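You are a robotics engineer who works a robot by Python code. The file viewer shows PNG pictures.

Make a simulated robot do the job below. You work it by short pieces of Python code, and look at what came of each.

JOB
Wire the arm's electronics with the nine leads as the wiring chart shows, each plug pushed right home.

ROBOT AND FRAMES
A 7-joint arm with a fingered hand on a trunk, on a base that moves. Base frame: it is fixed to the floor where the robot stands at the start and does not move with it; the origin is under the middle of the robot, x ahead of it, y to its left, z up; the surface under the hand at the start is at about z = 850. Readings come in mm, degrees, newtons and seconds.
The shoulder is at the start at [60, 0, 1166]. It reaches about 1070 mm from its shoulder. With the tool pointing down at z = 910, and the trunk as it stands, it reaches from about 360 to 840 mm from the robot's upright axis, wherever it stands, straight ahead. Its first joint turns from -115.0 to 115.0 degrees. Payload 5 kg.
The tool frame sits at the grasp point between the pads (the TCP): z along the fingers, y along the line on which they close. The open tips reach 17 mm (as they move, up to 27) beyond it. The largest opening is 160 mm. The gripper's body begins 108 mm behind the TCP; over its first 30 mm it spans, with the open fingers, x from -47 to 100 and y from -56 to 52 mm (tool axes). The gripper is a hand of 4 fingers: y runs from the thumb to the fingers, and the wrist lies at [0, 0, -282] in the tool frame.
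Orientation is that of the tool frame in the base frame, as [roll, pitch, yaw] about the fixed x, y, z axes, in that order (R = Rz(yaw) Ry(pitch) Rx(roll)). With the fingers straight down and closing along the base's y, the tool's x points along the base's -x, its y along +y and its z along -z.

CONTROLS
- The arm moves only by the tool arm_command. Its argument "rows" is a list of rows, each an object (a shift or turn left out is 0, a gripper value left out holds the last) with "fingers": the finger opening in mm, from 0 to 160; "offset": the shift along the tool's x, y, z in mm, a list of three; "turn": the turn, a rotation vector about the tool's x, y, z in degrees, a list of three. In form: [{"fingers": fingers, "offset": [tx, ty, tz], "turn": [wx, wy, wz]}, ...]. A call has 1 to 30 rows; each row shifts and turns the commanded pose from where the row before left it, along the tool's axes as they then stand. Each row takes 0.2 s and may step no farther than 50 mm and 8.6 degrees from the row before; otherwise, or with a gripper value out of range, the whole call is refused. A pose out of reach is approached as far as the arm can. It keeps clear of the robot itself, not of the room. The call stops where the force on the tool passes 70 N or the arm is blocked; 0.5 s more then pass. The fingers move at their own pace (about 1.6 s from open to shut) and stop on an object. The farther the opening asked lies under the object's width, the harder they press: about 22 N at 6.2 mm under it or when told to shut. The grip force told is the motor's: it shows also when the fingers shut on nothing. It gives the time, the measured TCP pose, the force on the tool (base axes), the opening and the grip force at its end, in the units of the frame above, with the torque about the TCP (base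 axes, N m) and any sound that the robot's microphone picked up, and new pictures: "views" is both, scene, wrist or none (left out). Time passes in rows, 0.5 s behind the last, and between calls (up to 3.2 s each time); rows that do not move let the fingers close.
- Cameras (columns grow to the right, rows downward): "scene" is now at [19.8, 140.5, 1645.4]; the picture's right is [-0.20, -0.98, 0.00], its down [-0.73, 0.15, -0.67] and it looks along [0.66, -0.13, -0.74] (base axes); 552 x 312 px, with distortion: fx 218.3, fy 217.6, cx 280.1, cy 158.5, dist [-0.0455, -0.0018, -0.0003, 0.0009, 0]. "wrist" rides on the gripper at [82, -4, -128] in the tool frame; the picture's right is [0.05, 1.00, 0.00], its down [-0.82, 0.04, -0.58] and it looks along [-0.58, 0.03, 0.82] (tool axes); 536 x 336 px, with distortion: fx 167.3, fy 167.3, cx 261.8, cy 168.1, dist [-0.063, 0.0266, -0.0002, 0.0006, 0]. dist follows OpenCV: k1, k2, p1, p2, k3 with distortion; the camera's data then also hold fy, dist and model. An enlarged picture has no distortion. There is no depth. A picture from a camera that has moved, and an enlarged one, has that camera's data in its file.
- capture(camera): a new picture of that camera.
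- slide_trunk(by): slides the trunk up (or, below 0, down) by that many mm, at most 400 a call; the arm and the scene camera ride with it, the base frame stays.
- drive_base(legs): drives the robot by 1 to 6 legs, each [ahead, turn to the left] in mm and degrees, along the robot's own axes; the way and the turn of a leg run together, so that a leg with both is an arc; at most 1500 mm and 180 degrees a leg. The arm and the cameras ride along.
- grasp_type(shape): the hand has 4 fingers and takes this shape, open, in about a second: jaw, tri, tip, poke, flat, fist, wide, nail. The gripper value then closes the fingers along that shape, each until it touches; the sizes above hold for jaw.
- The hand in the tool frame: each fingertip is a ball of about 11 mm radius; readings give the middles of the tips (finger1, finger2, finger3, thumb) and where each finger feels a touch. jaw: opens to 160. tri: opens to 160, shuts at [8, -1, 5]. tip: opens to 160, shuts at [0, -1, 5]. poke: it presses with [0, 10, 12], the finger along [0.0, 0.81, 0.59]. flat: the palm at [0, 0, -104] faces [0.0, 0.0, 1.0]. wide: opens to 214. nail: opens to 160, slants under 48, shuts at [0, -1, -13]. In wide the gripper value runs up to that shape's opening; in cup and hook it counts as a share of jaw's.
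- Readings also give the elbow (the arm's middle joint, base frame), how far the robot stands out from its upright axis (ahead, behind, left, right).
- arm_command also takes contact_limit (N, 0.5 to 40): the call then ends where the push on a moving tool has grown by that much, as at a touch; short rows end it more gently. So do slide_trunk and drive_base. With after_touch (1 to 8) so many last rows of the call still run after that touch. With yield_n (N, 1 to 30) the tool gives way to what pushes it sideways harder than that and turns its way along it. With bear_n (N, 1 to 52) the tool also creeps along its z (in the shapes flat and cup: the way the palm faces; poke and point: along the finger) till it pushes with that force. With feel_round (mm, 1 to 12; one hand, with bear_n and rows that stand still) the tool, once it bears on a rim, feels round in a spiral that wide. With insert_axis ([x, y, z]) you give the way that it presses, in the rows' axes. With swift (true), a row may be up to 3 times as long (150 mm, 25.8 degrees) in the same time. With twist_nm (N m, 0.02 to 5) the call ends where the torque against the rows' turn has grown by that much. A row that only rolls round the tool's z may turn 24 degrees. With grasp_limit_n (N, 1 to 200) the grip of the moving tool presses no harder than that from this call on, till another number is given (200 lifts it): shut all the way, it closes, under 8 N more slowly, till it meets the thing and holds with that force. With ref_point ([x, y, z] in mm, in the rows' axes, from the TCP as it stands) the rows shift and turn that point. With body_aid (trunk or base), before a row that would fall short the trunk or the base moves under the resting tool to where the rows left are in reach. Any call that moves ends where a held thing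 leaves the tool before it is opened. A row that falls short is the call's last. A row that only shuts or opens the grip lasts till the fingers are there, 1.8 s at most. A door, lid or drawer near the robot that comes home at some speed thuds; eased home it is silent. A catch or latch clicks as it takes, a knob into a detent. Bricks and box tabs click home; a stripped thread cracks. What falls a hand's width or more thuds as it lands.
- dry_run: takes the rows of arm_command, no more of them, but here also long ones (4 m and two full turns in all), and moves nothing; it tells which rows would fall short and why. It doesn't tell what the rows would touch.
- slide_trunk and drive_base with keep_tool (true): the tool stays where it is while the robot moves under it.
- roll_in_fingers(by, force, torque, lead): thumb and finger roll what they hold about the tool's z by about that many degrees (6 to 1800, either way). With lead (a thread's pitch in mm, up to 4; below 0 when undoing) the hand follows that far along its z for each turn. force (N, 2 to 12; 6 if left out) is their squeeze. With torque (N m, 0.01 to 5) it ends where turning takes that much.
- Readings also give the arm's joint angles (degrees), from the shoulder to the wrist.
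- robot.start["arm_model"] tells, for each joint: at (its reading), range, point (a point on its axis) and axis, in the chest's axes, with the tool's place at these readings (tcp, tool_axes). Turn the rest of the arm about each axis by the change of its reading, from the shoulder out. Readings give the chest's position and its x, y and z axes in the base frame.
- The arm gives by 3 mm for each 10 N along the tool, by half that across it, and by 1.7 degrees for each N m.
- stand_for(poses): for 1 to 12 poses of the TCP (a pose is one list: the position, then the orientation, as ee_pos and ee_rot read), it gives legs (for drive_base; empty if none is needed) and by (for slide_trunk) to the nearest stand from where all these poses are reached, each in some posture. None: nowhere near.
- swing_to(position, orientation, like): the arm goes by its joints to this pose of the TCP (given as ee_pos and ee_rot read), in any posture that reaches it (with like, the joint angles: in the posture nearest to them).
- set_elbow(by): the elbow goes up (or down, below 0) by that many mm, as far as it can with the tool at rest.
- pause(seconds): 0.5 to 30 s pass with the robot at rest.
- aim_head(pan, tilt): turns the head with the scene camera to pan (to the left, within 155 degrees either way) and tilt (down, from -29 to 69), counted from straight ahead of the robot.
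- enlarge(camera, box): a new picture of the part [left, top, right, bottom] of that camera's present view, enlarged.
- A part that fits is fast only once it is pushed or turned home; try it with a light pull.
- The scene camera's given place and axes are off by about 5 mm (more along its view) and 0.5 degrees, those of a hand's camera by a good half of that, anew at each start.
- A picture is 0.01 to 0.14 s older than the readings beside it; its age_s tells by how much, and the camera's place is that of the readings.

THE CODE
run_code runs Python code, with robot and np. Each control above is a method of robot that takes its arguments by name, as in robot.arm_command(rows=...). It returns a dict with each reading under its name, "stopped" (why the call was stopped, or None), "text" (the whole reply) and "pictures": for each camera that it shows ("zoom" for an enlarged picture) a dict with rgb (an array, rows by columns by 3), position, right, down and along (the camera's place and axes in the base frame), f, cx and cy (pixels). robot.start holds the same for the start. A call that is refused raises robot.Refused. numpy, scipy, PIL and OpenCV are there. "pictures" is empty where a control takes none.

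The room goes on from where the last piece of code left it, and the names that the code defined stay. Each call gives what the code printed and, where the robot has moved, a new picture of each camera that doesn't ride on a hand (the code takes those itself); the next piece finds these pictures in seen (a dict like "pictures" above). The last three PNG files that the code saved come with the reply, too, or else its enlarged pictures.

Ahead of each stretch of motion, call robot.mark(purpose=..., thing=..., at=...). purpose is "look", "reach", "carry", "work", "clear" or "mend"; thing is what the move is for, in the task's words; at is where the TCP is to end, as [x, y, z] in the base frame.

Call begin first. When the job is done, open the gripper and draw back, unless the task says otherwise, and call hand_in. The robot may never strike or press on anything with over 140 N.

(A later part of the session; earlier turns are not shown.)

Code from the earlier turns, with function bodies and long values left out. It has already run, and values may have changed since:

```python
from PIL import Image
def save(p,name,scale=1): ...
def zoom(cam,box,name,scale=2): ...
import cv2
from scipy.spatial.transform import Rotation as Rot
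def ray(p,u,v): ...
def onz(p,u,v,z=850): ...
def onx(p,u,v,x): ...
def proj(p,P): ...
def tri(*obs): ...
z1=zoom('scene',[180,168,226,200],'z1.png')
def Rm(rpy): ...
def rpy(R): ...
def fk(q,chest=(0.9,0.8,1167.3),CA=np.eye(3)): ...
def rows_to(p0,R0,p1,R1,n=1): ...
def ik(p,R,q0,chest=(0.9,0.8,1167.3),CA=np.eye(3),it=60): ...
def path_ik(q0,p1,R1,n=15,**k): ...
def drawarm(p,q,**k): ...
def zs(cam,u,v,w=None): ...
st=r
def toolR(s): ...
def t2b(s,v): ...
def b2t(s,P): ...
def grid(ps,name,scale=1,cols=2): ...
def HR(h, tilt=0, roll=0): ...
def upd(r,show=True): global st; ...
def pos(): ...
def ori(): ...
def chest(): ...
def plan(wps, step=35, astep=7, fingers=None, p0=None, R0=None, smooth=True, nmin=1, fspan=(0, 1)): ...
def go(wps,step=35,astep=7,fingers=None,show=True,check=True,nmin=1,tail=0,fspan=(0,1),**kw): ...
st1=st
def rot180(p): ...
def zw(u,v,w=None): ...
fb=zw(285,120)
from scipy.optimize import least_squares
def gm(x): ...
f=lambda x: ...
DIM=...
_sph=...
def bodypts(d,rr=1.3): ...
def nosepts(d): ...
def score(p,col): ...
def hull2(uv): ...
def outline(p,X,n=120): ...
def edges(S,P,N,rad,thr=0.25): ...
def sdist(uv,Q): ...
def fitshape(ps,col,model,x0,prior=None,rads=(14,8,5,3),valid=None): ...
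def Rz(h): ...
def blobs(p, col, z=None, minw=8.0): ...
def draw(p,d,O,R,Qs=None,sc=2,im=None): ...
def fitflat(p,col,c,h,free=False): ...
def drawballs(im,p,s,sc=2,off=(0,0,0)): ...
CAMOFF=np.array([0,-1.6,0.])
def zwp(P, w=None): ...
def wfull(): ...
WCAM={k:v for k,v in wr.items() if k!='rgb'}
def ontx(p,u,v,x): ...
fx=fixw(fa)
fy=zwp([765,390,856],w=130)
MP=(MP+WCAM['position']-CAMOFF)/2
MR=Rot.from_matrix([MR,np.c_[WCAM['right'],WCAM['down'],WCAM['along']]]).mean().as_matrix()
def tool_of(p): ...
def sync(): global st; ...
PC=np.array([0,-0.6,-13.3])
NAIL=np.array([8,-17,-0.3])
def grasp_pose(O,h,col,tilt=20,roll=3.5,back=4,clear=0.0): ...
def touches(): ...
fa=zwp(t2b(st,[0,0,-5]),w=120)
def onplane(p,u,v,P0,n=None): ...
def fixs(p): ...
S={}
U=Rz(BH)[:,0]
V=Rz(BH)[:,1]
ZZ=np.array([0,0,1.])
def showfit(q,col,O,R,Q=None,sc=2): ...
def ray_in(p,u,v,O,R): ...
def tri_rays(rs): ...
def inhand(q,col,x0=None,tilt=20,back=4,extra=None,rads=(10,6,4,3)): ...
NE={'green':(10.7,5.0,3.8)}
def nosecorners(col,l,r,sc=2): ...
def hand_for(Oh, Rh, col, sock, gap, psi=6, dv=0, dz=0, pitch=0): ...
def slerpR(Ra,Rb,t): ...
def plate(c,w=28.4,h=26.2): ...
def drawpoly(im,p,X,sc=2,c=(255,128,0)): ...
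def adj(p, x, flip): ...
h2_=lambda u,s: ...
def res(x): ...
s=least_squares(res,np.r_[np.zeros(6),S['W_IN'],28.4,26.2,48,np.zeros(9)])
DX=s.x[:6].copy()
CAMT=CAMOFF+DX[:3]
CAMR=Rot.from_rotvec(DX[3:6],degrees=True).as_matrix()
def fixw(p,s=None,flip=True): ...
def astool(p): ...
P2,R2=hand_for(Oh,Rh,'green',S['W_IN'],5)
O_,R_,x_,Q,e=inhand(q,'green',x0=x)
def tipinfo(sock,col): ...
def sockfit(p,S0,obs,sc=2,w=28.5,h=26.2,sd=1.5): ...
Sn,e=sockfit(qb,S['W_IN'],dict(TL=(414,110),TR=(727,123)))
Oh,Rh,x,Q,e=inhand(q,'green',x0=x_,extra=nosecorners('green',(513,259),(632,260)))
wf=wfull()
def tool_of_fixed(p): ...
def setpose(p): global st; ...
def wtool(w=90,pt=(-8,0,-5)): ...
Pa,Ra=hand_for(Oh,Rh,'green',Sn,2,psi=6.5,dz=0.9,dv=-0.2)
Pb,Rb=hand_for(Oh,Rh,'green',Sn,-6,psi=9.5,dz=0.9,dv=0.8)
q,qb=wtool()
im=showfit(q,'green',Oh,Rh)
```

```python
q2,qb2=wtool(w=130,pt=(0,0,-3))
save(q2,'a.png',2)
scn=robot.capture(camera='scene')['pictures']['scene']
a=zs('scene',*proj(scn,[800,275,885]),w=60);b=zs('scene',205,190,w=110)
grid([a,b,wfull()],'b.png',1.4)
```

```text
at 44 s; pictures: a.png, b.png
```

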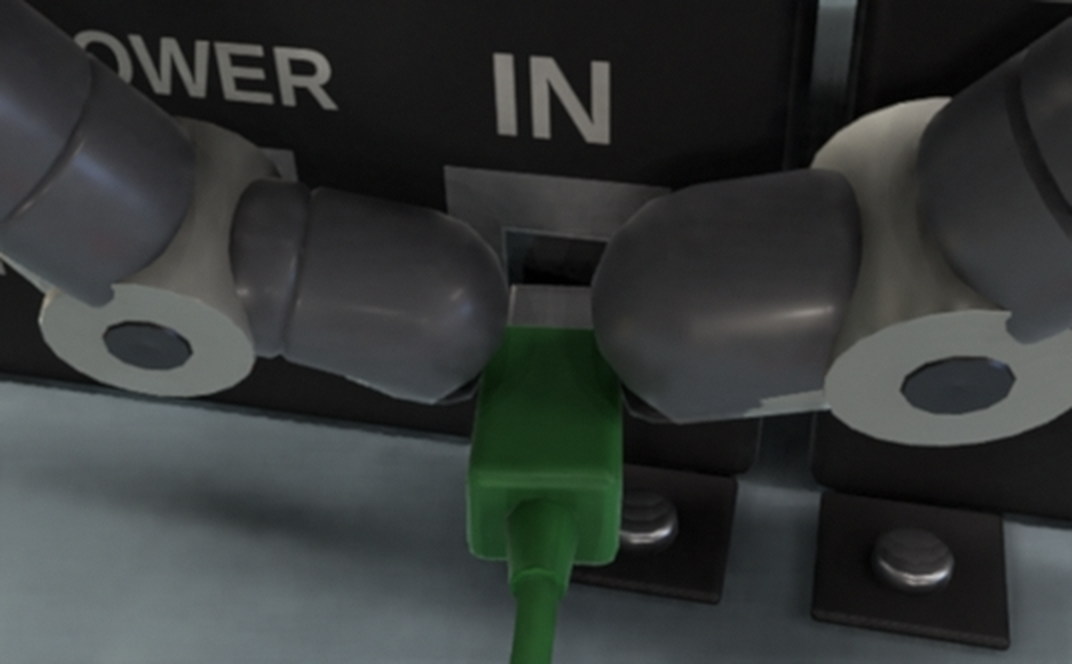

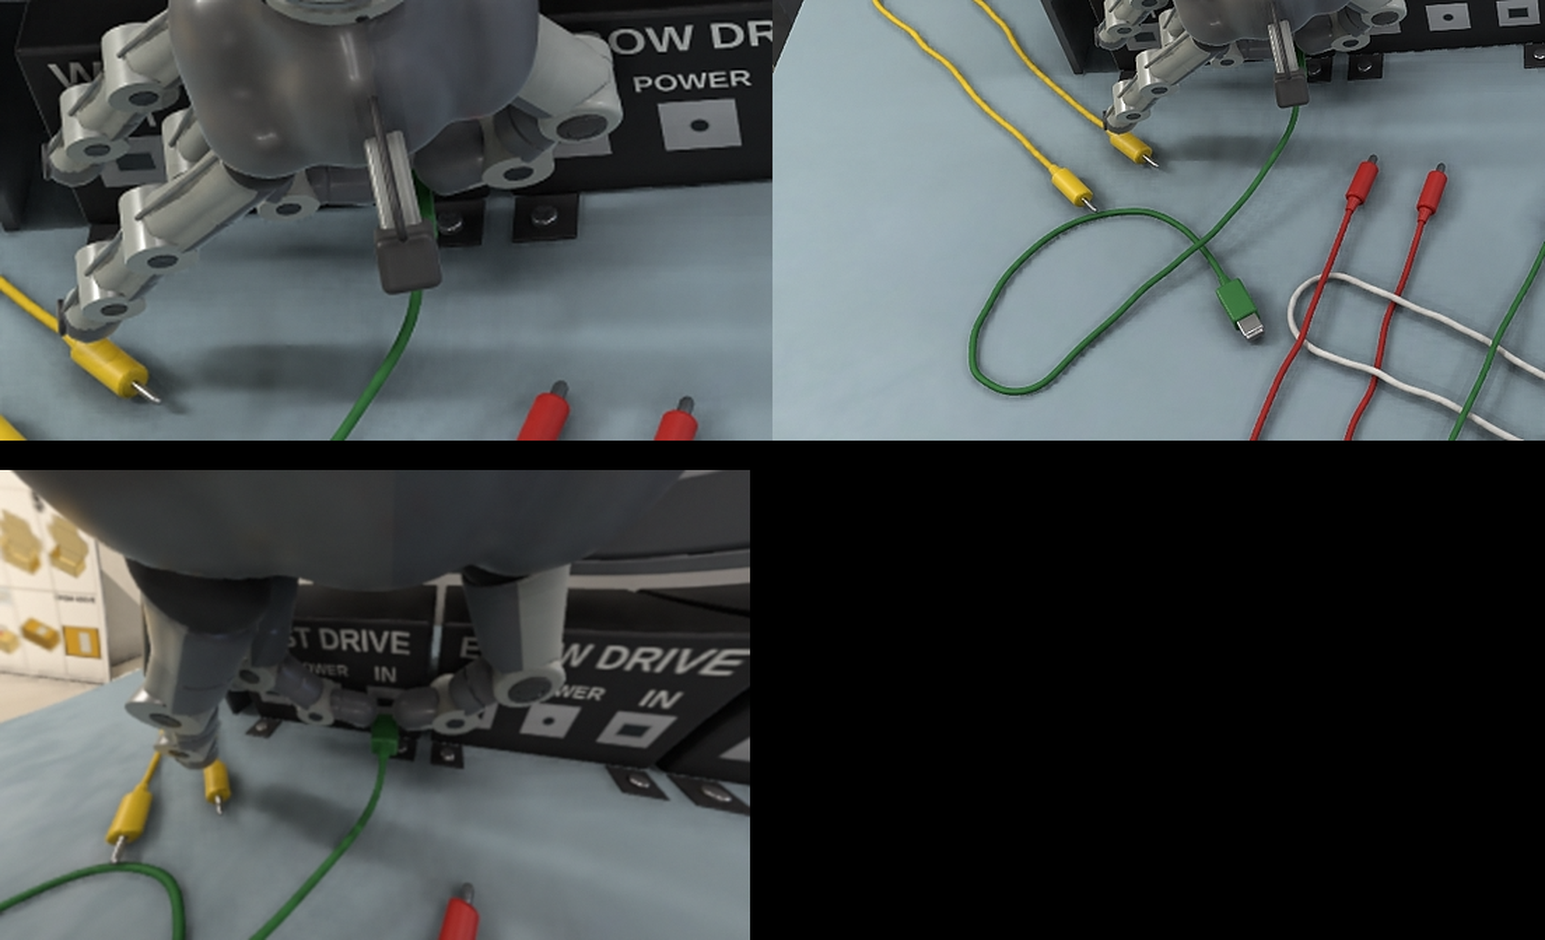

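```python
def hand_pts(q,col,pts,x0,sc=2,tilt=20,back=4):
    d=DIM[col];R0=HR(0,tilt,0).T;O0=PC+R0@np.array([d['L']-back,-1.0,-d['H']/2-5.0])
    pose=lambda x:(O0+R0@x[:3],R0@Rot.from_euler('xyz',x[3:],degrees=True).as_matrix())
    f=lambda x:np.concatenate([proj(q,pose(x)[0]+pose(x)[1]@np.array(X,float))-h2_(u,sc) for X,u in pts]+[x[3:]/10])
    return least_squares(f,x0).x
d=DIM['green'];B=bodypts(d)
R0=HR(0,20,0).T;O0=PC+R0@np.array([d['L']-4,-1.0,-d['H']/2-5.0])
pose=lambda x:(O0+R0@x[:3],R0@Rot.from_euler('xyz',x[3:],degrees=True).as_matrix())
x0=hand_pts(q2,'green',[((10.7,5,3.8),(514,285)),((-26.4,7.1,-5.5),(471,557)),((-26.4,-7.1,-5.5),(616,561)),((-26.4,7.1,5.5),(471,477)),((-26.4,-7.1,5.5),(618,480)),((-0.4,0,5.6),(556,328))],[-18,0,0,0,0,0]);print(x0)
occ=lambda p,Q,x:(Q[:,1]>205)|((Q[:,0]>258)&(Q[:,0]<292))
xx,Qs,e=fitshape([q2],'green',lambda x:B@pose(x)[1].T+pose(x)[0],x0,prior=lambda x:np.r_[(x-x0)/4,2*(proj(q2,pose(x)[0]+pose(x)[1]@[10.7,5,3.8])-h2_((514,285),2))],rads=(5,3,3),valid=occ);print(xx,e)
Oh,Rh=pose(xx);setpose(qb2);tipinfo(Sn,'green');print(t2b(st,Oh+Rh[:,0]*12),Rot.from_matrix(ori()@Rh).as_euler('xyz',degrees=True))
print('edge',[onz(qb2,*h2_(u,2),850.4) for u in[(20,386),(240,412),(460,442),(1040,525)]])
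print('foot front',[onz(qb2,*h2_(u,2),850.4) for u in[(718,603),(811,622),(1008,649)]],'foot back',[onz(qb2,*h2_(u,2),852.4) for u in[(737,477),(822,492),(1002,515)]])
print('plate',[onplane(qb2,*h2_(u,2),Sn) for u in[(444,166),(670,188),(502,229)]])
Image.fromarray(showfit(q2,'green',Oh,Rh,Qs[0])).save('a.png')
```

```text
[-17.88  -0.95  -3.76  -0.9    2.59  -0.06]
[-19.49  -0.94  -2.96  -0.27   5.36   0.31] 0.0967837600350947
tip u,v,z [-9.4 -1.1  0.8] F- gap 2.0 F [-0.8 -0.8  0.4]
[835.73 267.16 881.49] [2.58 7.36 4.71]
edge [array([851.1 , 351.31, 850.4 ]), array([848.06, 315.92, 850.4 ]), array([844.4 , 282.49, 850.4 ]), array([835.09, 204.2 , 850.4 ])]
foot front [array([818.56, 245.82, 850.4 ]), array([816.6 , 234.53, 850.4 ]), array([814.61, 211.5 , 850.4 ])] foot back [array([838.64, 243.53, 852.4 ]), array([836.77, 232.33, 852.4 ]), array([834.54, 209.44, 852.4 ])]
plate [array([846.81, 281.85, 895.15]), array([843.76, 253.83, 895.07]), array([846.05, 274.91, 886.5 ])]
at 44 s; pictures: a.png
```

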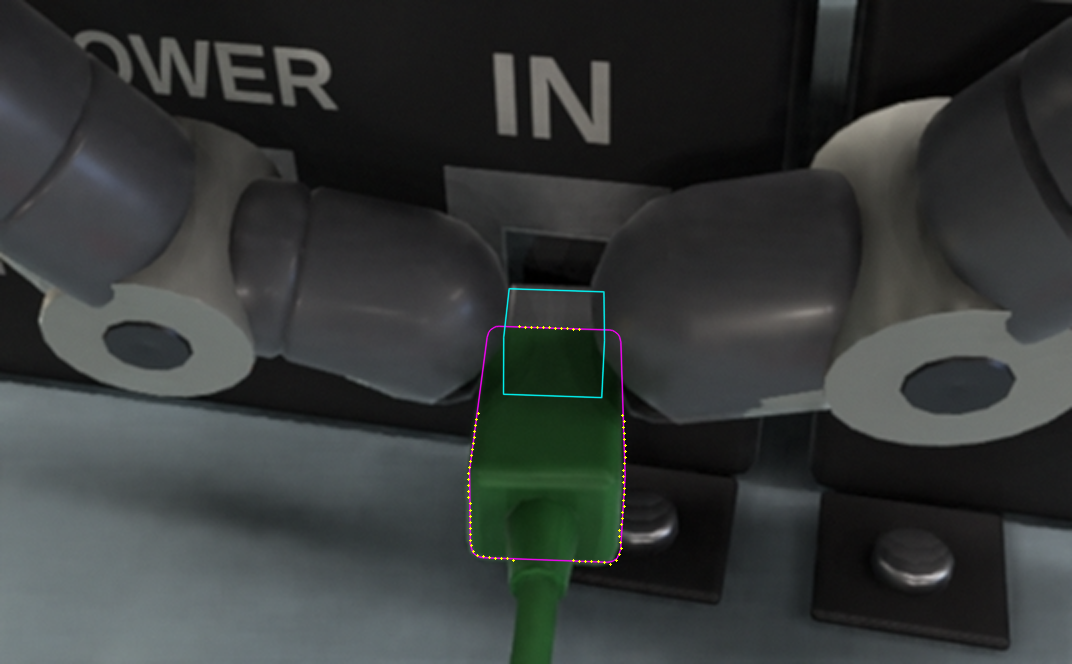

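```python
# refit the plug's size on the bench with the corrected camera
for nm,p,c,hh in[('fb',adj(dict(fb,position=fb['position']+toolR(st1)@CAMOFF),DX,True),[643,362],-108),('fx',adj(fx,DX,True),[641,364],-108),('fa',adj(fa,DX,True),[597,378],-107.5)]:
    for tz in(850.5,849):
        TZ=tz;O_,h_,d_,e=fitflat(p,'green',c,hh,True);print(nm,tz,O_,round(h_,1),[round(d_[k],2) for k in 'LWH'],round(e,2))
TZ=850.5
O_,h_,d_,e=fitflat(adj(fy,DX,True),'yellow',[779,381],-143,True);print('yellow',O_,[round(d_[k],2) for k in 'LWH'])
# nose length from the side view
Oz,hz,_,_=fitflat(z1,'green',[635,363],-108.9,True)
for u,zz in[((622,312),10),((666,316),10),((681,332),8.2),((668,371),3.8),((651,376),2)]:
    print((onz(z1,*h2_(u,2),TZ+zz)-Oz)@Rz(hz))
def topmap(ps,x0=380,x1=900,y0=-560,y1=660,res=1.0,z=855):
    xs=np.arange(x1,x0,-res);ys=np.arange(y1,y0,-res);X=np.stack(np.meshgrid(xs,ys,indexing='ij'),-1);P=np.c_[X.reshape(-1,2),np.full(X.shape[0]*X.shape[1],z)]
    out=np.zeros(X.shape[:2]+(3,),np.uint8)
    for p in ps:
        uv=proj(p,P).reshape(X.shape).astype(np.float32);H,W=p['rgb'].shape[:2]
        ok=(uv[...,0]>0)&(uv[...,0]<W-1)&(uv[...,1]>0)&(uv[...,1]<H-1)
        out[ok]=cv2.remap(p['rgb'],uv[...,0],uv[...,1],cv2.INTER_LINEAR)[ok]
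    tp=lambda P:(int(round((y1-P[1])/res)),int(round((x1-P[0])/res)))
    for x in range(int(np.ceil(x0/100)*100),int(x1),100):
        cv2.putText(out,str(x),(2,tp([x,0])[1]+4),0,0.4,(0,0,0),1)
        for y in range(int(np.ceil(y0/100)*100),int(y1),100): cv2.drawMarker(out,tp([x,y]),(0,0,0),cv2.MARKER_CROSS,6)
    for y in range(int(np.ceil(y0/100)*100),int(y1),100): cv2.putText(out,str(y),(tp([0,y])[0]-12,out.shape[0]-4),0,0.4,(0,0,0),1)
    return out,tp
def zsp(P,w=92):
    sc_=robot.capture(camera='scene')['pictures']['scene'];return fixs(zs('scene',*proj(fixs(sc_),P),w=w))
def handspheres(w=22):
    return [((0,w/2+10,-12.5),11),((0,w/2+31,-20),11),((0,-w/2-12.5,-14),13),((0,-w/2-33,-18),13),((30,124,-14.5),11),((30,107,-1.5),11),((-30,124,-14.5),11),((-30,107,-1.5),11),((90,0,-120),18)]
def foot(im,tp,P,R,res=1.0,c=(255,0,255)):
    for v,r_ in handspheres(): cv2.circle(im,tp(P+R@np.array(v,float)),int(r_/res),c,1,cv2.LINE_AA)
    return im
m,tp=topmap([zsp([700,330,850],150)],480,880,100,600,0.6)
foot(m,tp,np.array([715,305,855]),HR(10,25,3.5),0.6);foot(m,tp,np.array([742,310,860]),HR(10,20,3.5),0.6,(255,255,0))
Image.fromarray(m).save('a.png')
```

```text
fb 850.5 [636.51 349.35 856.76] -109.2 [np.float64(27.04), np.float64(15.4), np.float64(12.52)] 0.01
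fb 849 [636.6  347.86 855.31] -109.3 [np.float64(27.21), np.float64(15.51), np.float64(12.62)] 0.02
fx 850.5 [637.26 352.23 856.61] -108.7 [np.float64(26.47), np.float64(15.06), np.float64(12.22)] 0.02
fx 849 [636.6  350.24 855.23] -108.7 [np.float64(26.69), np.float64(15.24), np.float64(12.45)] 0.03
fa 850.5 [592.75 364.88 856.41] -107.9 [np.float64(27.6), np.float64(15.12), np.float64(11.83)] 0.04
fa 849 [592.26 362.83 855.01] -107.9 [np.float64(27.94), np.float64(15.34), np.float64(12.02)] 0.04
yellow [769.84 372.64 856.63] [np.float64(27.04), np.float64(12.25), np.float64(12.25)]
[4.68 5.11 3.94]
[14.97  5.29  3.94]
[18.99  2.63  2.14]
[17.63 -5.21 -2.26]
[13.41 -5.86 -4.06]
at 44 s; pictures: a.png
```

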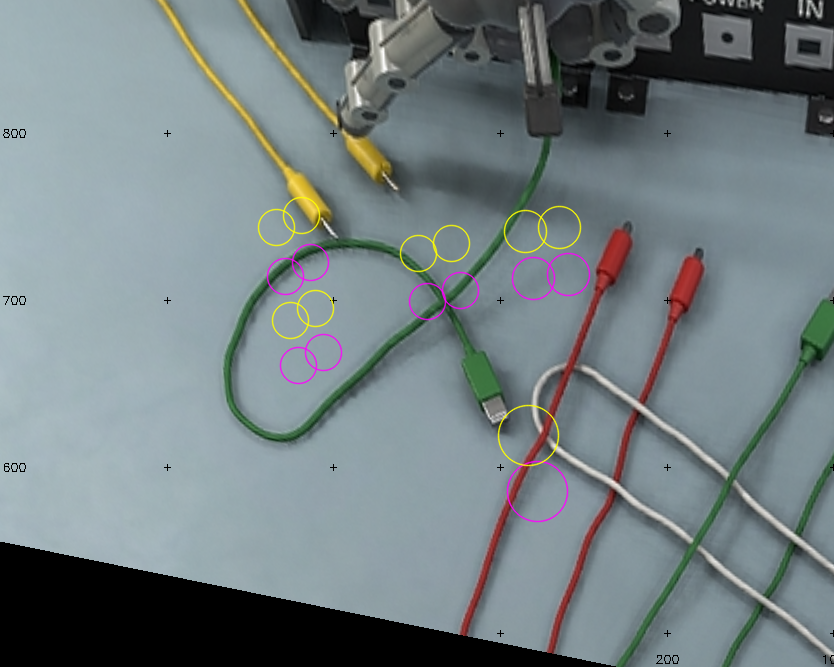

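```python
DIM['green'].update(L=27.5,W=15.4,H=12.2,n=14.2,nw=11.7,nh=8.1);NE['green']=(10.9,5.1,4.0)
DIM['yellow'].update(L=27.8,W=12.4,H=12.4,n=14);DIM['red'].update(L=27.8,W=12.4,H=12.4)
TZ=849.6;TZT=850.6   # apparent bench height for the wrist camera; true height by touch
Rs=HR(35,24,7);low=(bodypts(DIM['green'])@Rh.T+Oh)@Rs.T
Ps=np.array([770,298,TZT+0.5-low[:,2].min()]);print(Ps,(Ps+Rs@np.array([30,110,-3.9]))[2]-11-TZT)
robot.mark(purpose='mend',thing='green plug that slid in the pinch: lay it down for a new grip',at=[float(v) for v in Ps])
r=go([(pos()-U*20,None),(Ps+[0,0,14],Rs),(Ps+[0,0,4],Rs)],step=16,astep=6)
r=go([(Ps-[0,0,1.5],Rs)],step=2,contact_limit=1.5,check=False)
q,qb=wtool(w=130,pt=(0,0,-3));save(q,'a.png',1.5)
```

```text
[770.   298.   859.62] 2.8488774817327567
| t=46.6 ee_pos=[769.0, 297.1, 863.4] ee_rot=[172.3, 23.7, -147.9] contact_force=[0.3, 0.1, -0.2] moment=[0.02, 0.02, -0.03] gripper_width=7.7 finger_force=2.5 fingertips=[[30.0, 107.8, -3.6], [0.5, 12.7, -11.0], [-30.0, 108.1, -3.1], [0.6, -17.9, -14.1]] joint angles=[12.5, 55.9, 46.4, 99.6, -68.2, 28.4, -65.3]
    {'touch': [None, [2.7, 6.4, -1.6], None, [1.2, -10.5, -2.5]], "joints allow a turn about the tool's z of": [340.0, -110.0]}
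| t=47.9 ee_pos=[771.1, 296.5, 861.5] ee_rot=[172.3, 23.7, -147.9] contact_force=[0.1, 0.0, -0.3] moment=[0.02, 0.03, -0.01] gripper_width=7.7 finger_force=2.3 fingertips=[[30.2, 110.1, -3.3], [0.5, 12.7, -11.0], [-29.6, 109.6, -3.8], [0.4, -19.9, -14.2]] joint angles=[12.3, 56.2, 46.1, 99.3, -68.3, 28.3, -65.3]
    {'stopped': "stopped in row 4: the force on the tool changed by as much as was asked; the commanded pose now lies on the row's line, as far along as the tool got", 'touch': [None, [0.4, 5.9, -2.0], None, [0.6, -10.1, -1.8]], "joints allow a turn about the tool's z of": [340.0, -110.0], 'stopped in row 4': "the force on the tool changed by as much as was asked; the commanded pose now lies on the row's line, as far along as the tool got"}
at 48 s; pictures: scene, a.png
```

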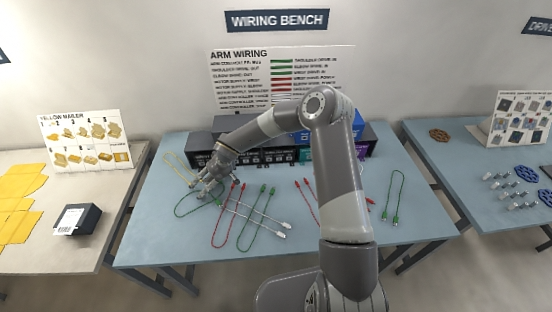

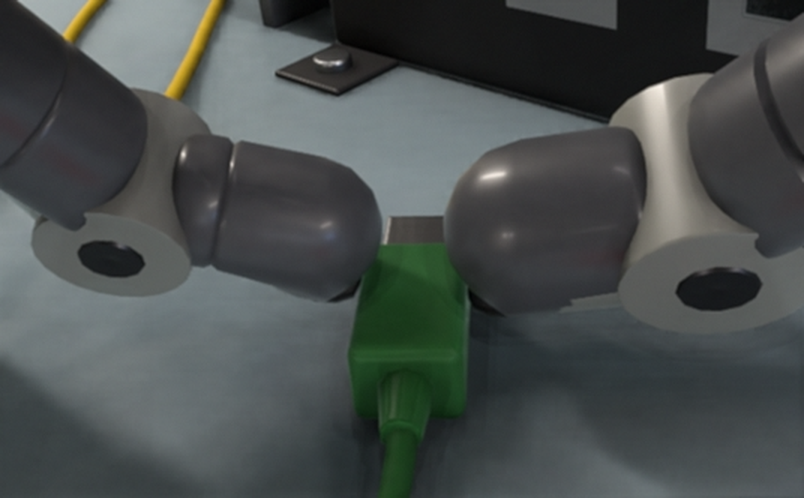

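```python
r=upd(robot.arm_command(rows=[dict(fingers=23)]))
Ot=t2b(st,Oh);G,RG=grasp_pose(Ot,35,'green',tilt=25,roll=4,back=-4.5,clear=5)
r=go([(G,RG)],step=10,tail=3,check=False)
q,qb=wtool(w=100)
Og,hg,d,e=fitflat(qb,'green',Ot[:2]-Rz(35)[:2,0]*14,35,True);print(Og,hg,[round(d[k],2) for k in 'LWH'],e)
Image.fromarray(draw(qb,d,Og,Rz(hg))).save('a.png')
```

```text
| t=49.4 ee_pos=[771.1, 296.6, 861.7] ee_rot=[172.3, 23.7, -147.9] contact_force=[-0.2, -0.2, 0.0] moment=[0.01, -0.02, -0.01] gripper_width=23.1 finger_force=0.1 fingertips=[[29.1, 121.0, -12.0], [-0.1, 21.5, -10.5], [-30.7, 120.3, -11.6], [0.9, -25.0, -14.6]] joint angles=[12.3, 56.2, 46.1, 99.3, -68.3, 28.3, -65.3]
    {'mean force': [0.19, 0.09, 0.07], "joints allow a turn about the tool's z of": [340.0, -110.0]}
| t=50.9 ee_pos=[749.5, 280.3, 857.2] ee_rot=[175.8, 25.3, -147.0] contact_force=[0.1, 0.1, 0.4] moment=[-0.03, -0.01, 0.0] gripper_width=23.0 finger_force=0.1 fingertips=[[30.2, 123.9, -15.0], [-0.1, 21.5, -10.5], [-29.7, 124.7, -15.5], [0.9, -25.0, -14.6]] joint angles=[8.2, 49.8, 38.5, 106.7, -74.3, 19.7, -50.9]
    {'mean force': [-0.03, 0.0, 0.19], "joints allow a turn about the tool's z of": [350.0, -120.0]}
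[769.9  281.54 857.97] -19.338265056905314 [np.float64(21.18), np.float64(7.7), np.float64(16.74)] 0.0540071799779156
at 51 s; pictures: scene, a.png
```

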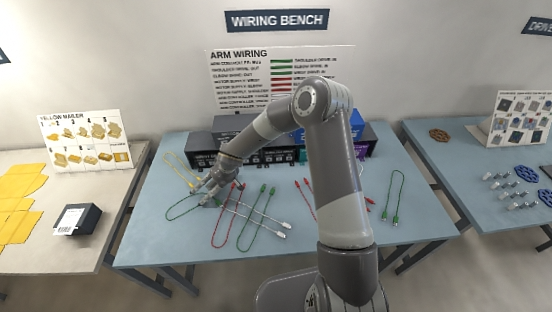

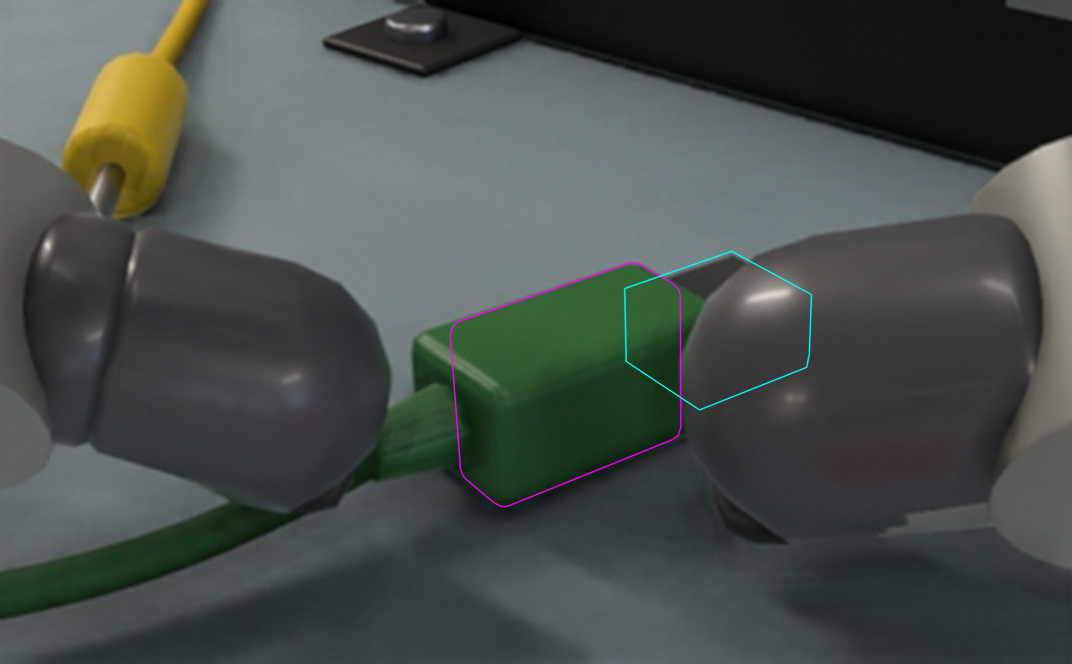

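```python
Og,hg,d,e=fitflat(qb,'green',[757,287],-18);print(Og,hg,e)
G,RG=grasp_pose(Og,hg+5,'green',tilt=20,roll=4,back=-4,clear=1+16)
r=go([(pos()+[0,0,12],None),(G+[0,0,2],RG),(G,RG)],step=10,tail=3,check=True)
q,qb=wtool(w=110,pt=(0,0,5))
bl=blobs(qb,'green');print(bl)
Og,hg,d,e=fitflat(qb,'green',Og[:2]-Rz(hg)[:2,0]*14,hg);print(Og,hg,[round(d[k],2) for k in 'LWH'],e)
Image.fromarray(draw(qb,d,Og,Rz(hg))).save('a.png')
```

```text
[771.12 285.1  855.7 ] -19.65440237616929 0.48637204077235197
| t=53.6 ee_pos=[743.3, 291.7, 872.1] ee_rot=[176.2, 19.8, 164.2] contact_force=[0.1, -0.1, 1.1] moment=[-0.01, -0.02, -0.01] gripper_width=23.0 finger_force=0.0 fingertips=[[30.2, 123.9, -15.0], [-0.1, 21.5, -10.5], [-29.7, 124.7, -15.5], [0.9, -25.0, -14.6]] joint angles=[-12.4, 45.7, 26.1, 99.9, -70.4, 39.8, -6.1]
    {'mean force': [0.04, -0.2, 0.15], "joints allow a turn about the tool's z of": [280.0, -160.0]}
[(array([765.14, 288.58]), np.float64(-16.43502244393812))]
[778.69 283.78 855.7 ] -18.607085004503173 [27.5, 15.4, 12.2] 0.43980300390103366
at 54 s; pictures: scene, a.png
```

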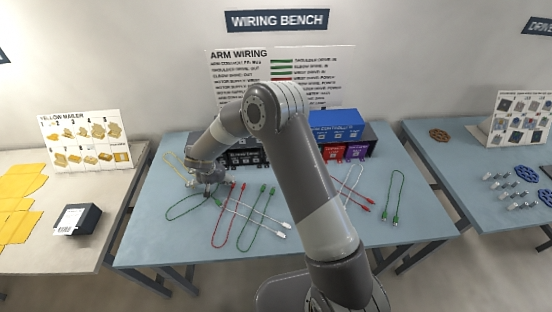

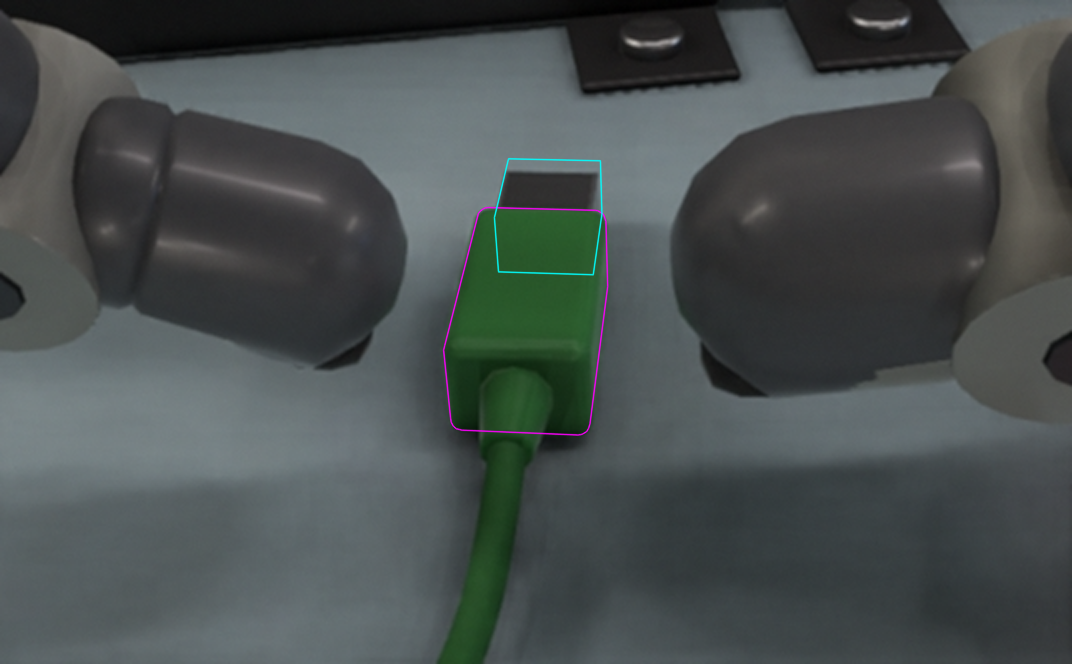

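```python
def nosepts(d):
    tp_=d.get('taper',1.2);c=d.get('cham',1.0)
    if d['round']:
        a=np.radians(np.arange(0,360,20));r=d['nw']/2
        return np.vstack([np.c_[np.full(18,x),q*np.cos(a),q*np.sin(a)] for x,q in[(0,r),(d['n']-tp_,r),(d['n'],r-c)]])
    return np.array([[x,y*(d['nw']/2-cc),z*(d['nh']/2-cc)] for x,cc in((0,0),(d['n']-tp_,0),(d['n'],c)) for y in(-1,1) for z in(-1,1)])
DIM['green'].update(taper=3.5,cham=1.9)
def grasp_pose(O,h,col,tilt=20,roll=4,back=-4,clear=0.0,dyaw=0):
    R=HR(h+dyaw,tilt,roll);c=O+Rz(h)[:,0]*(-(DIM[col]['L']-back))
    cc=PC+R.T@np.array([0,0,-8.]);p=c-R@cc;p[2]=TZT+clear-(R@NAIL)[2]
    return p,R
G,RG=grasp_pose(Og,hg,'green',back=-4,dyaw=2);print(G)
robot.mark(purpose='reach',thing='green plug, by its rear corners',at=[float(v) for v in G])
r=go([(G+[0,0,4],RG)],step=6,check=False)
r=go([(G+[0,0,-1.5],RG)],step=1.5,contact_limit=3,check=False,tail=1)
print(touches())
q,qb=wtool(w=90)
def rel(Og,hg,col):
    c=t2b(st,PC)-Og;a=Rz(hg);return np.round([c@a[:,0]+DIM[col]['L'],c@a[:,1],t2b(st,NAIL)[2]-TZT],1)
Og,hg,d,e=fitflat(qb,'green',Og[:2]-Rz(hg)[:2,0]*14,hg);print(Og,hg,e,'back,lat,nail height',rel(Og,hg,'green'))
Image.fromarray(draw(qb,d,Og,Rz(hg))).save('a.png')
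```

```text
[753.61 293.94 854.23]
| t=55.0 ee_pos=[752.5, 293.8, 856.9] ee_rot=[175.7, 19.7, 162.1] contact_force=[-0.3, 0.4, -0.3] moment=[0.02, 0.0, 0.02] gripper_width=23.0 finger_force=0.0 fingertips=[[30.3, 124.5, -15.5], [-0.1, 21.5, -10.5], [-29.7, 124.7, -15.5], [0.9, -25.0, -14.6]] joint angles=[-13.3, 48.1, 24.9, 97.8, -70.8, 39.3, -4.1]
    {'touch': [[28.1, 120.2, -6.6], None, None, None], "joints allow a turn about the tool's z of": [280.0, -170.0]}
| t=56.4 ee_pos=[754.2, 294.4, 851.8] ee_rot=[175.5, 19.7, 162.2] contact_force=[-0.2, 0.7, 0.2] moment=[0.05, 0.0, 0.03] gripper_width=23.0 finger_force=0.0 fingertips=[[30.3, 124.5, -15.5], [-0.1, 21.5, -10.5], [-29.7, 124.7, -15.5], [0.9, -25.0, -14.6]] joint angles=[-13.4, 48.7, 24.7, 97.3, -70.9, 39.1, -4.0]
    {'touch': [[25.7, 120.1, -8.2], None, None, None], "joints allow a turn about the tool's z of": [280.0, -170.0]}
[array([761.92, 417.  , 859.7 ]), None, None, None]
[775.67 284.09 855.7 ] -17.852331277952786 0.49672702425493753 back,lat,nail height [-0.4  1.1 -2.2]
at 56 s; pictures: scene, a.png
```

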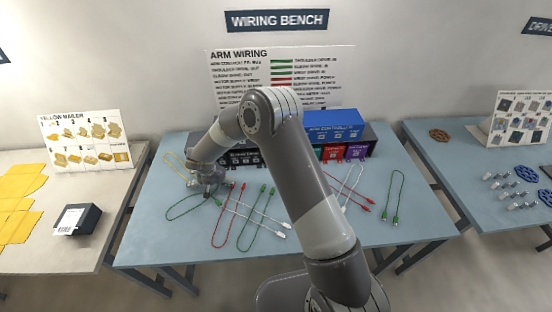

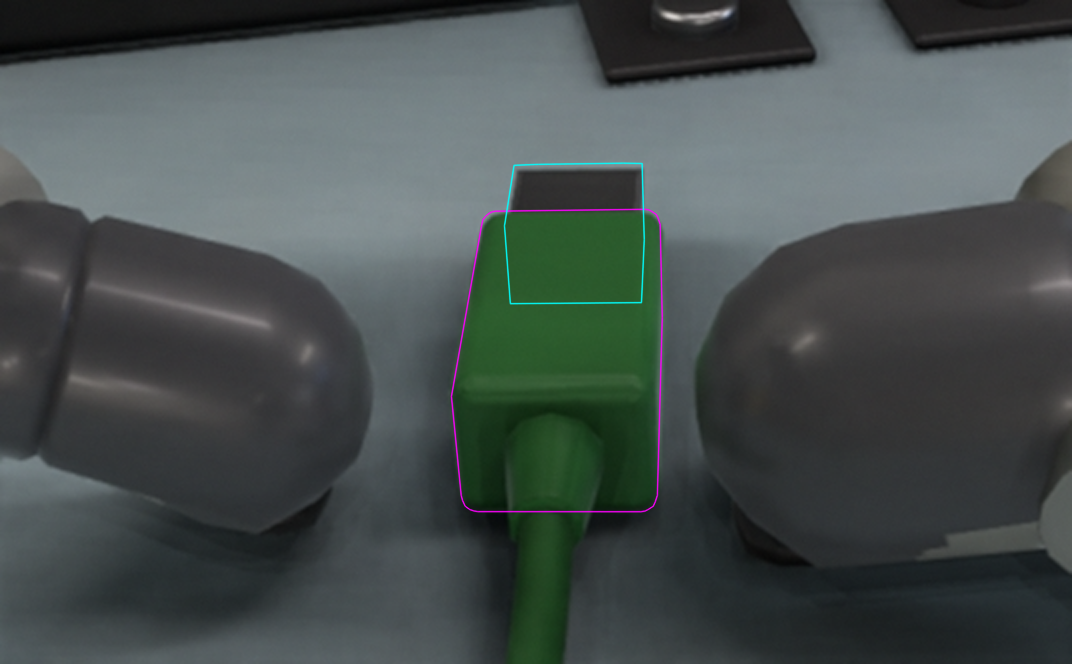

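```python
def fitflatz(p,col,O,h,sz=2.0,valid=None):
    d=DIM[col];B=bodypts(d);z0=TZ+d['H']/2
    x,Qs,e=fitshape([p],col,lambda x:B@Rz(x[3]).T+x[:3],[O[0],O[1],O[2],h],prior=lambda x:[(x[2]-z0)/sz],rads=(10,6,4,3),valid=valid)
    return x[:3],x[3],e
O_,h_,e=fitflatz(qb,'green',Og,hg);print(O_,h_,e,rel(O_,h_,'green'))
r=go([(pos()+[0,0,-3.5]-Rz(hg)[:,0]*1.0-Rz(hg)[:,1]*1.0,None)],step=1.0,contact_limit=2.5,check=False,tail=1)
print(touches())
q,qb=wtool(w=90)
O_,h_,e=fitflatz(qb,'green',O_,h_);print(O_,h_,e,rel(O_,h_,'green'),b2t(st,O_))
Image.fromarray(draw(qb,DIM['green'],O_,Rz(h_))).save('a.png')
```

```text
[777.1  283.74 854.69] -18.094390304790508 0.471976865280908 [-1.8  0.9 -2.2]
| t=57.4 ee_pos=[754.1, 294.8, 851.5] ee_rot=[175.7, 19.8, 162.1] contact_force=[-0.4, -0.6, 0.3] moment=[-0.02, 0.0, -0.01] gripper_width=23.2 finger_force=0.0 fingertips=[[29.6, 123.8, -14.4], [-0.1, 21.5, -10.5], [-29.7, 124.7, -15.5], [0.9, -25.0, -14.6]] joint angles=[-13.5, 48.7, 24.7, 97.3, -70.9, 39.1, -4.0]
    {'stopped': "stopped in row 3: the force on the tool changed by as much as was asked; the commanded pose now lies on the row's line, as far along as the tool got", 'touch': [None, None, None, [8.6, -26.5, -2.5]], "joints allow a turn about the tool's z of": [280.0, -170.0], 'stopped in row 3': "the force on the tool changed by as much as was asked; the commanded pose now lies on the row's line, as far along as the tool got"}
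[None, None, None, array([738.06, 272.02, 849.06])]
[777.23 283.77 854.49] -18.18079355325545 0.040642185201193115 [-2.2  1.  -2.6] [-24.63  -3.19   5.67]
at 58 s; pictures: scene, a.png
```

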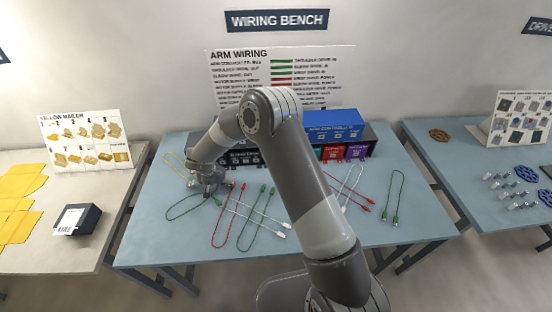

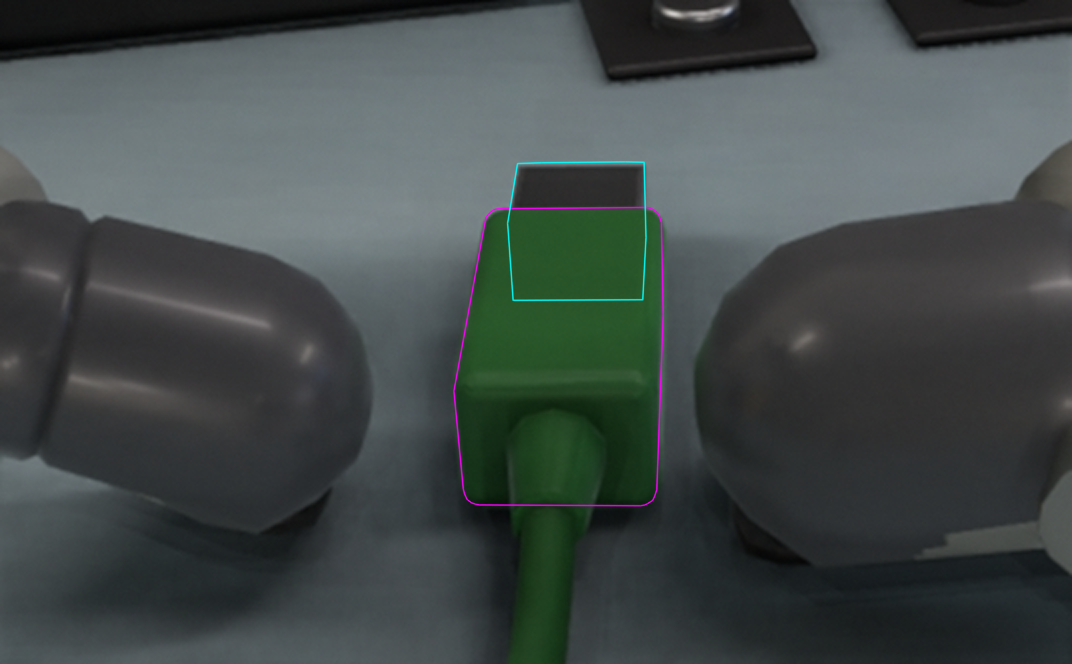

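```python
NAIL=np.array([8.6,-26.5,-2.5]);TZT=850.0;TZ=849.3
a=Rz(h_);dv=ori().T@(-a[:,0]*1.5-a[:,1]*1.0+ZZ*0.4)
r=upd(robot.arm_command(rows=[dict(offset=[float(v) for v in dv]),dict(fingers=0),dict()],grasp_limit_n=5))
q1,qb=wtool(w=90)
robot.mark(purpose='carry',thing='first green plug to WRIST DRIVE IN',at=[795,272,885])
r=go([(pos()+[0,0,30],None)],step=8,check=False,tail=1)
q,qb=wtool(w=90)
grid([q1,q],'a.png',2,cols=1)
```

```text
| t=59.4 ee_pos=[751.0, 294.4, 853.1] ee_rot=[175.4, 19.7, 162.0] contact_force=[0.8, 1.0, 1.0] moment=[0.12, -0.01, -0.02] gripper_width=9.2 finger_force=4.4 fingertips=[[29.8, 117.1, -8.1], [-0.1, 13.1, -12.7], [-29.8, 110.5, -3.9], [0.0, -19.1, -14.1]] joint angles=[-13.5, 48.4, 24.6, 97.7, -71.0, 38.8, -3.5]
    {'mean force': [0.09, 0.17, 0.72], 'touch': [[32.5, 116.4, -0.3], [-5.4, 6.0, -2.2], None, [-7.0, -9.2, -2.6]], "joints allow a turn about the tool's z of": [280.0, -170.0]}
| t=61.0 ee_pos=[751.4, 294.2, 881.7] ee_rot=[175.6, 19.8, 161.5] contact_force=[0.7, 0.4, 0.1] moment=[0.0, -0.01, -0.02] gripper_width=8.2 finger_force=3.4 fingertips=[[29.8, 108.7, -2.7], [-0.1, 13.1, -12.7], [-30.3, 109.0, -2.7], [0.0, -19.1, -14.1]] joint angles=[-12.5, 45.6, 26.2, 98.1, -68.6, 41.6, -6.9]
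    {'touch': [None, [-3.5, 6.4, -2.8], None, [-6.6, -9.8, -2.8]], "joints allow a turn about the tool's z of": [280.0, -160.0]}
at 61 s; pictures: scene, a.png
```

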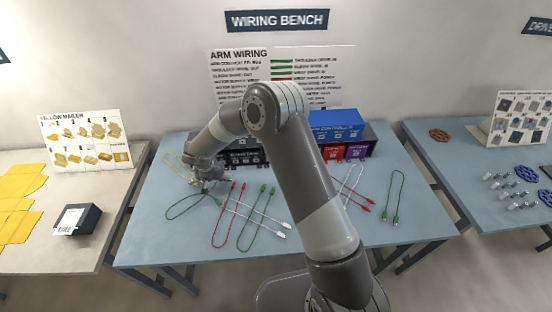

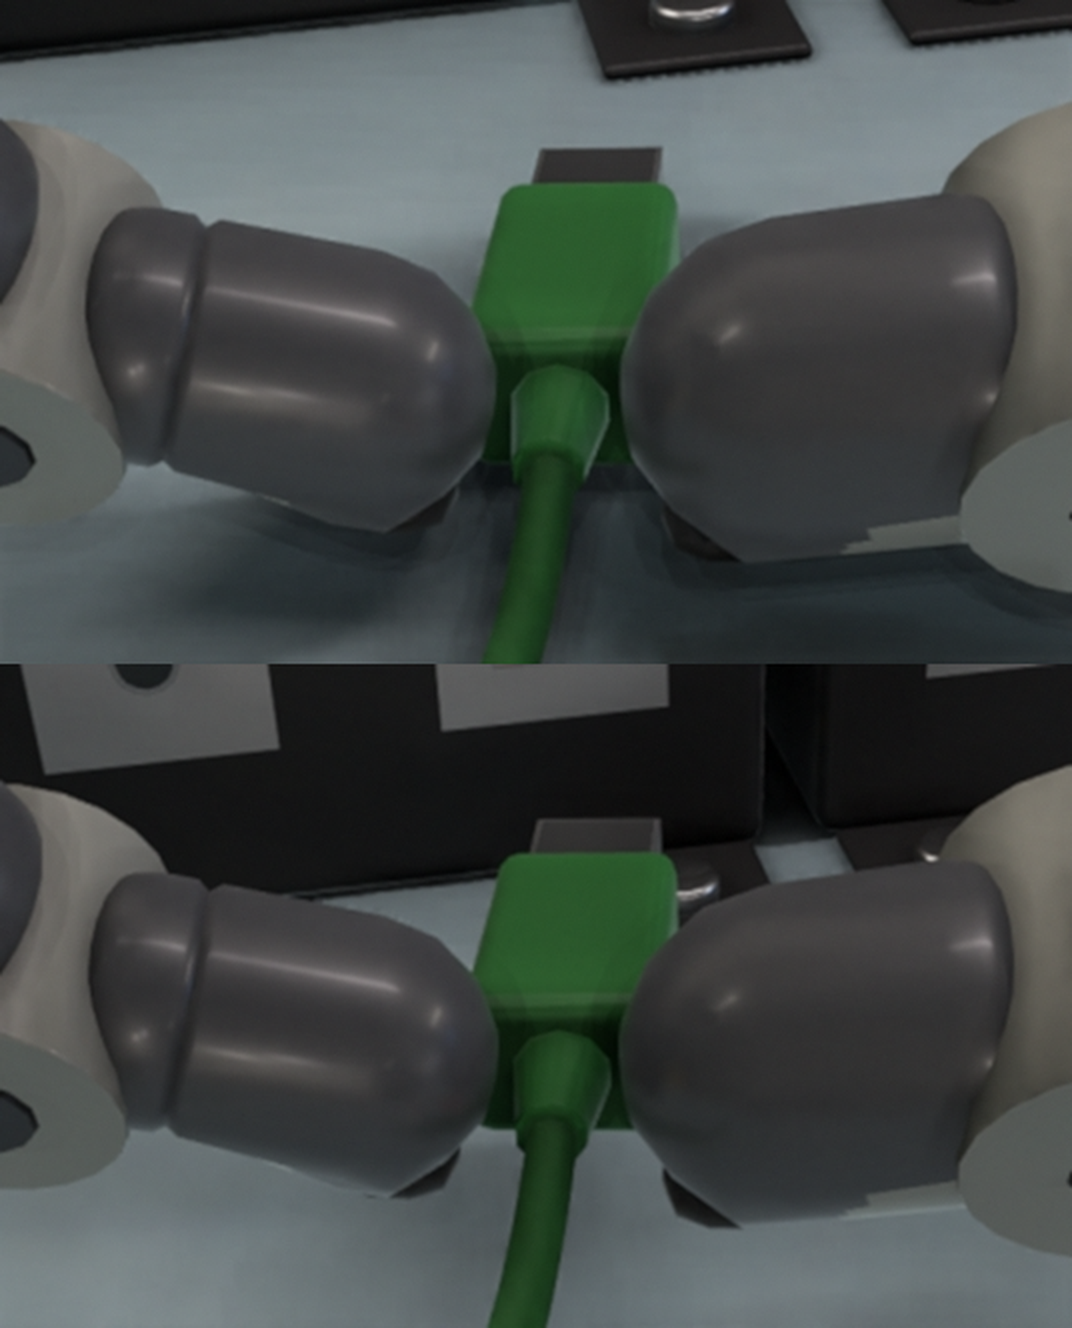

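```python
def occluder(q):
    occ=[hull2(proj(q,np.vstack([np.array(c)+rad*_sph,np.array(c)+[0,sg*22,-4]+rad*_sph]))) for c,rad,sg in((np.array(st['fingertips'][1])+[0.3,0,0.5],11.8,1),(np.array(st['fingertips'][3])+[0.3,0,0.5],13.0,-1))]
    return lambda p,Q,x:(sdist(occ[0],Q)>2)&(sdist(occ[1],Q)>2)
def inhand(q,col,O0,R0,extra=None,sig=(2,2,1.5,4,4,4),rads=(12,7,4,3),x0=None):
    B=bodypts(DIM[col]);sig=np.array(sig,float)
    pose=lambda x:(O0+R0@x[:3],R0@Rot.from_euler('xyz',x[3:],degrees=True).as_matrix())
    def prior(x):
        r=[x/sig*0.7]
        if extra:
            O,R=pose(x)
            for X,uv,wt in extra: r.append(wt*(proj(q,O+R@np.array(X,float))-uv))
        return np.concatenate(r)
    x0=np.zeros(6) if x0 is None else np.array(x0,float)
    if extra: x0=least_squares(prior,x0).x
    x,Qs,e=fitshape([q],col,lambda x:B@pose(x)[1].T+pose(x)[0],x0,prior=prior,rads=rads,valid=occluder(q))
    return (*pose(x),x,Qs[0],e)
def nominal(col,tilt=20,roll=4,back=-7):
    R=HR(0,tilt,roll);d=DIM[col];c=R@PC;tab=(R@NAIL)[2]-0.7
    return R.T@np.array([c[0]+d['L']-back,c[1]-1.0,tab+d['H']/2]),R.T
O0,R0=nominal('green',20,4,-8)
Oh,Rh,x,Q,e=inhand(q,'green',O0,R0,extra=nosecorners('green',(541,820-664),(654,819-664)));print(Oh,x,e)
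im1=showfit(q,'green',Oh,Rh,Q,sc=1)
O_,R_,x_,Q,e=inhand(q,'green',O0,R0);print(O_,x_,e)
S['W_IN']=np.array([842.6,267.0,882.5])
P1,R1=hand_for(Oh,Rh,'green',S['W_IN'],14,psi=2);print(P1,rpy(R1))
r=go([(P1,R1)],step=14,astep=6,tail=3)
q,qb=wtool(w=90,pt=(-14,0,-5))
Oh,Rh,x,Q,e=inhand(q,'green',Oh,Rh);print(Oh,x,e)
im=showfit(q,'green',Oh,Rh,Q);drawpoly(im,qb,plate(S['W_IN'],28,25.8))
Image.fromarray(im).save('a.png');tipinfo(S['W_IN'],'green')
```

```text
[-26.2   -4.43   5.29] [-4.52 -2.23  0.71  0.02  5.43 -2.09] 0.060483523631930325
[-26.84  -4.41   5.97] [-3.69 -2.18  0.3   0.12  4.82 -2.25] 0.14314193041190038
[788.74 275.18 876.33] [175.83  25.38 176.47]
| t=62.7 ee_pos=[789.9, 277.0, 875.0] ee_rot=[176.1, 25.3, 176.9] contact_force=[-0.2, -0.3, -1.2] moment=[0.02, 0.0, -0.05] gripper_width=8.6 finger_force=3.0 fingertips=[[30.3, 110.5, -4.2], [-0.1, 13.1, -12.7], [-30.7, 110.1, -4.1], [0.0, -19.1, -14.1]] joint angles=[-9.7, 46.0, 24.0, 99.5, -75.5, 30.7, -12.8]
    {'mean force': [-0.05, 0.01, -0.03], 'touch': [None, [-5.3, 6.2, -3.1], None, [-7.1, -10.0, -3.5]], "joints allow a turn about the tool's z of": [300.0, -160.0]}
[-24.06  -4.2    3.36] [-2.77  0.06  0.84  0.02  2.18 -0.08] 0.1614358208165072
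tip u,v,z [-15.1   2.4  -0.1] F- gap 24.9 F [-0.2 -0.3 -1.2]
at 63 s; pictures: scene, a.png
```

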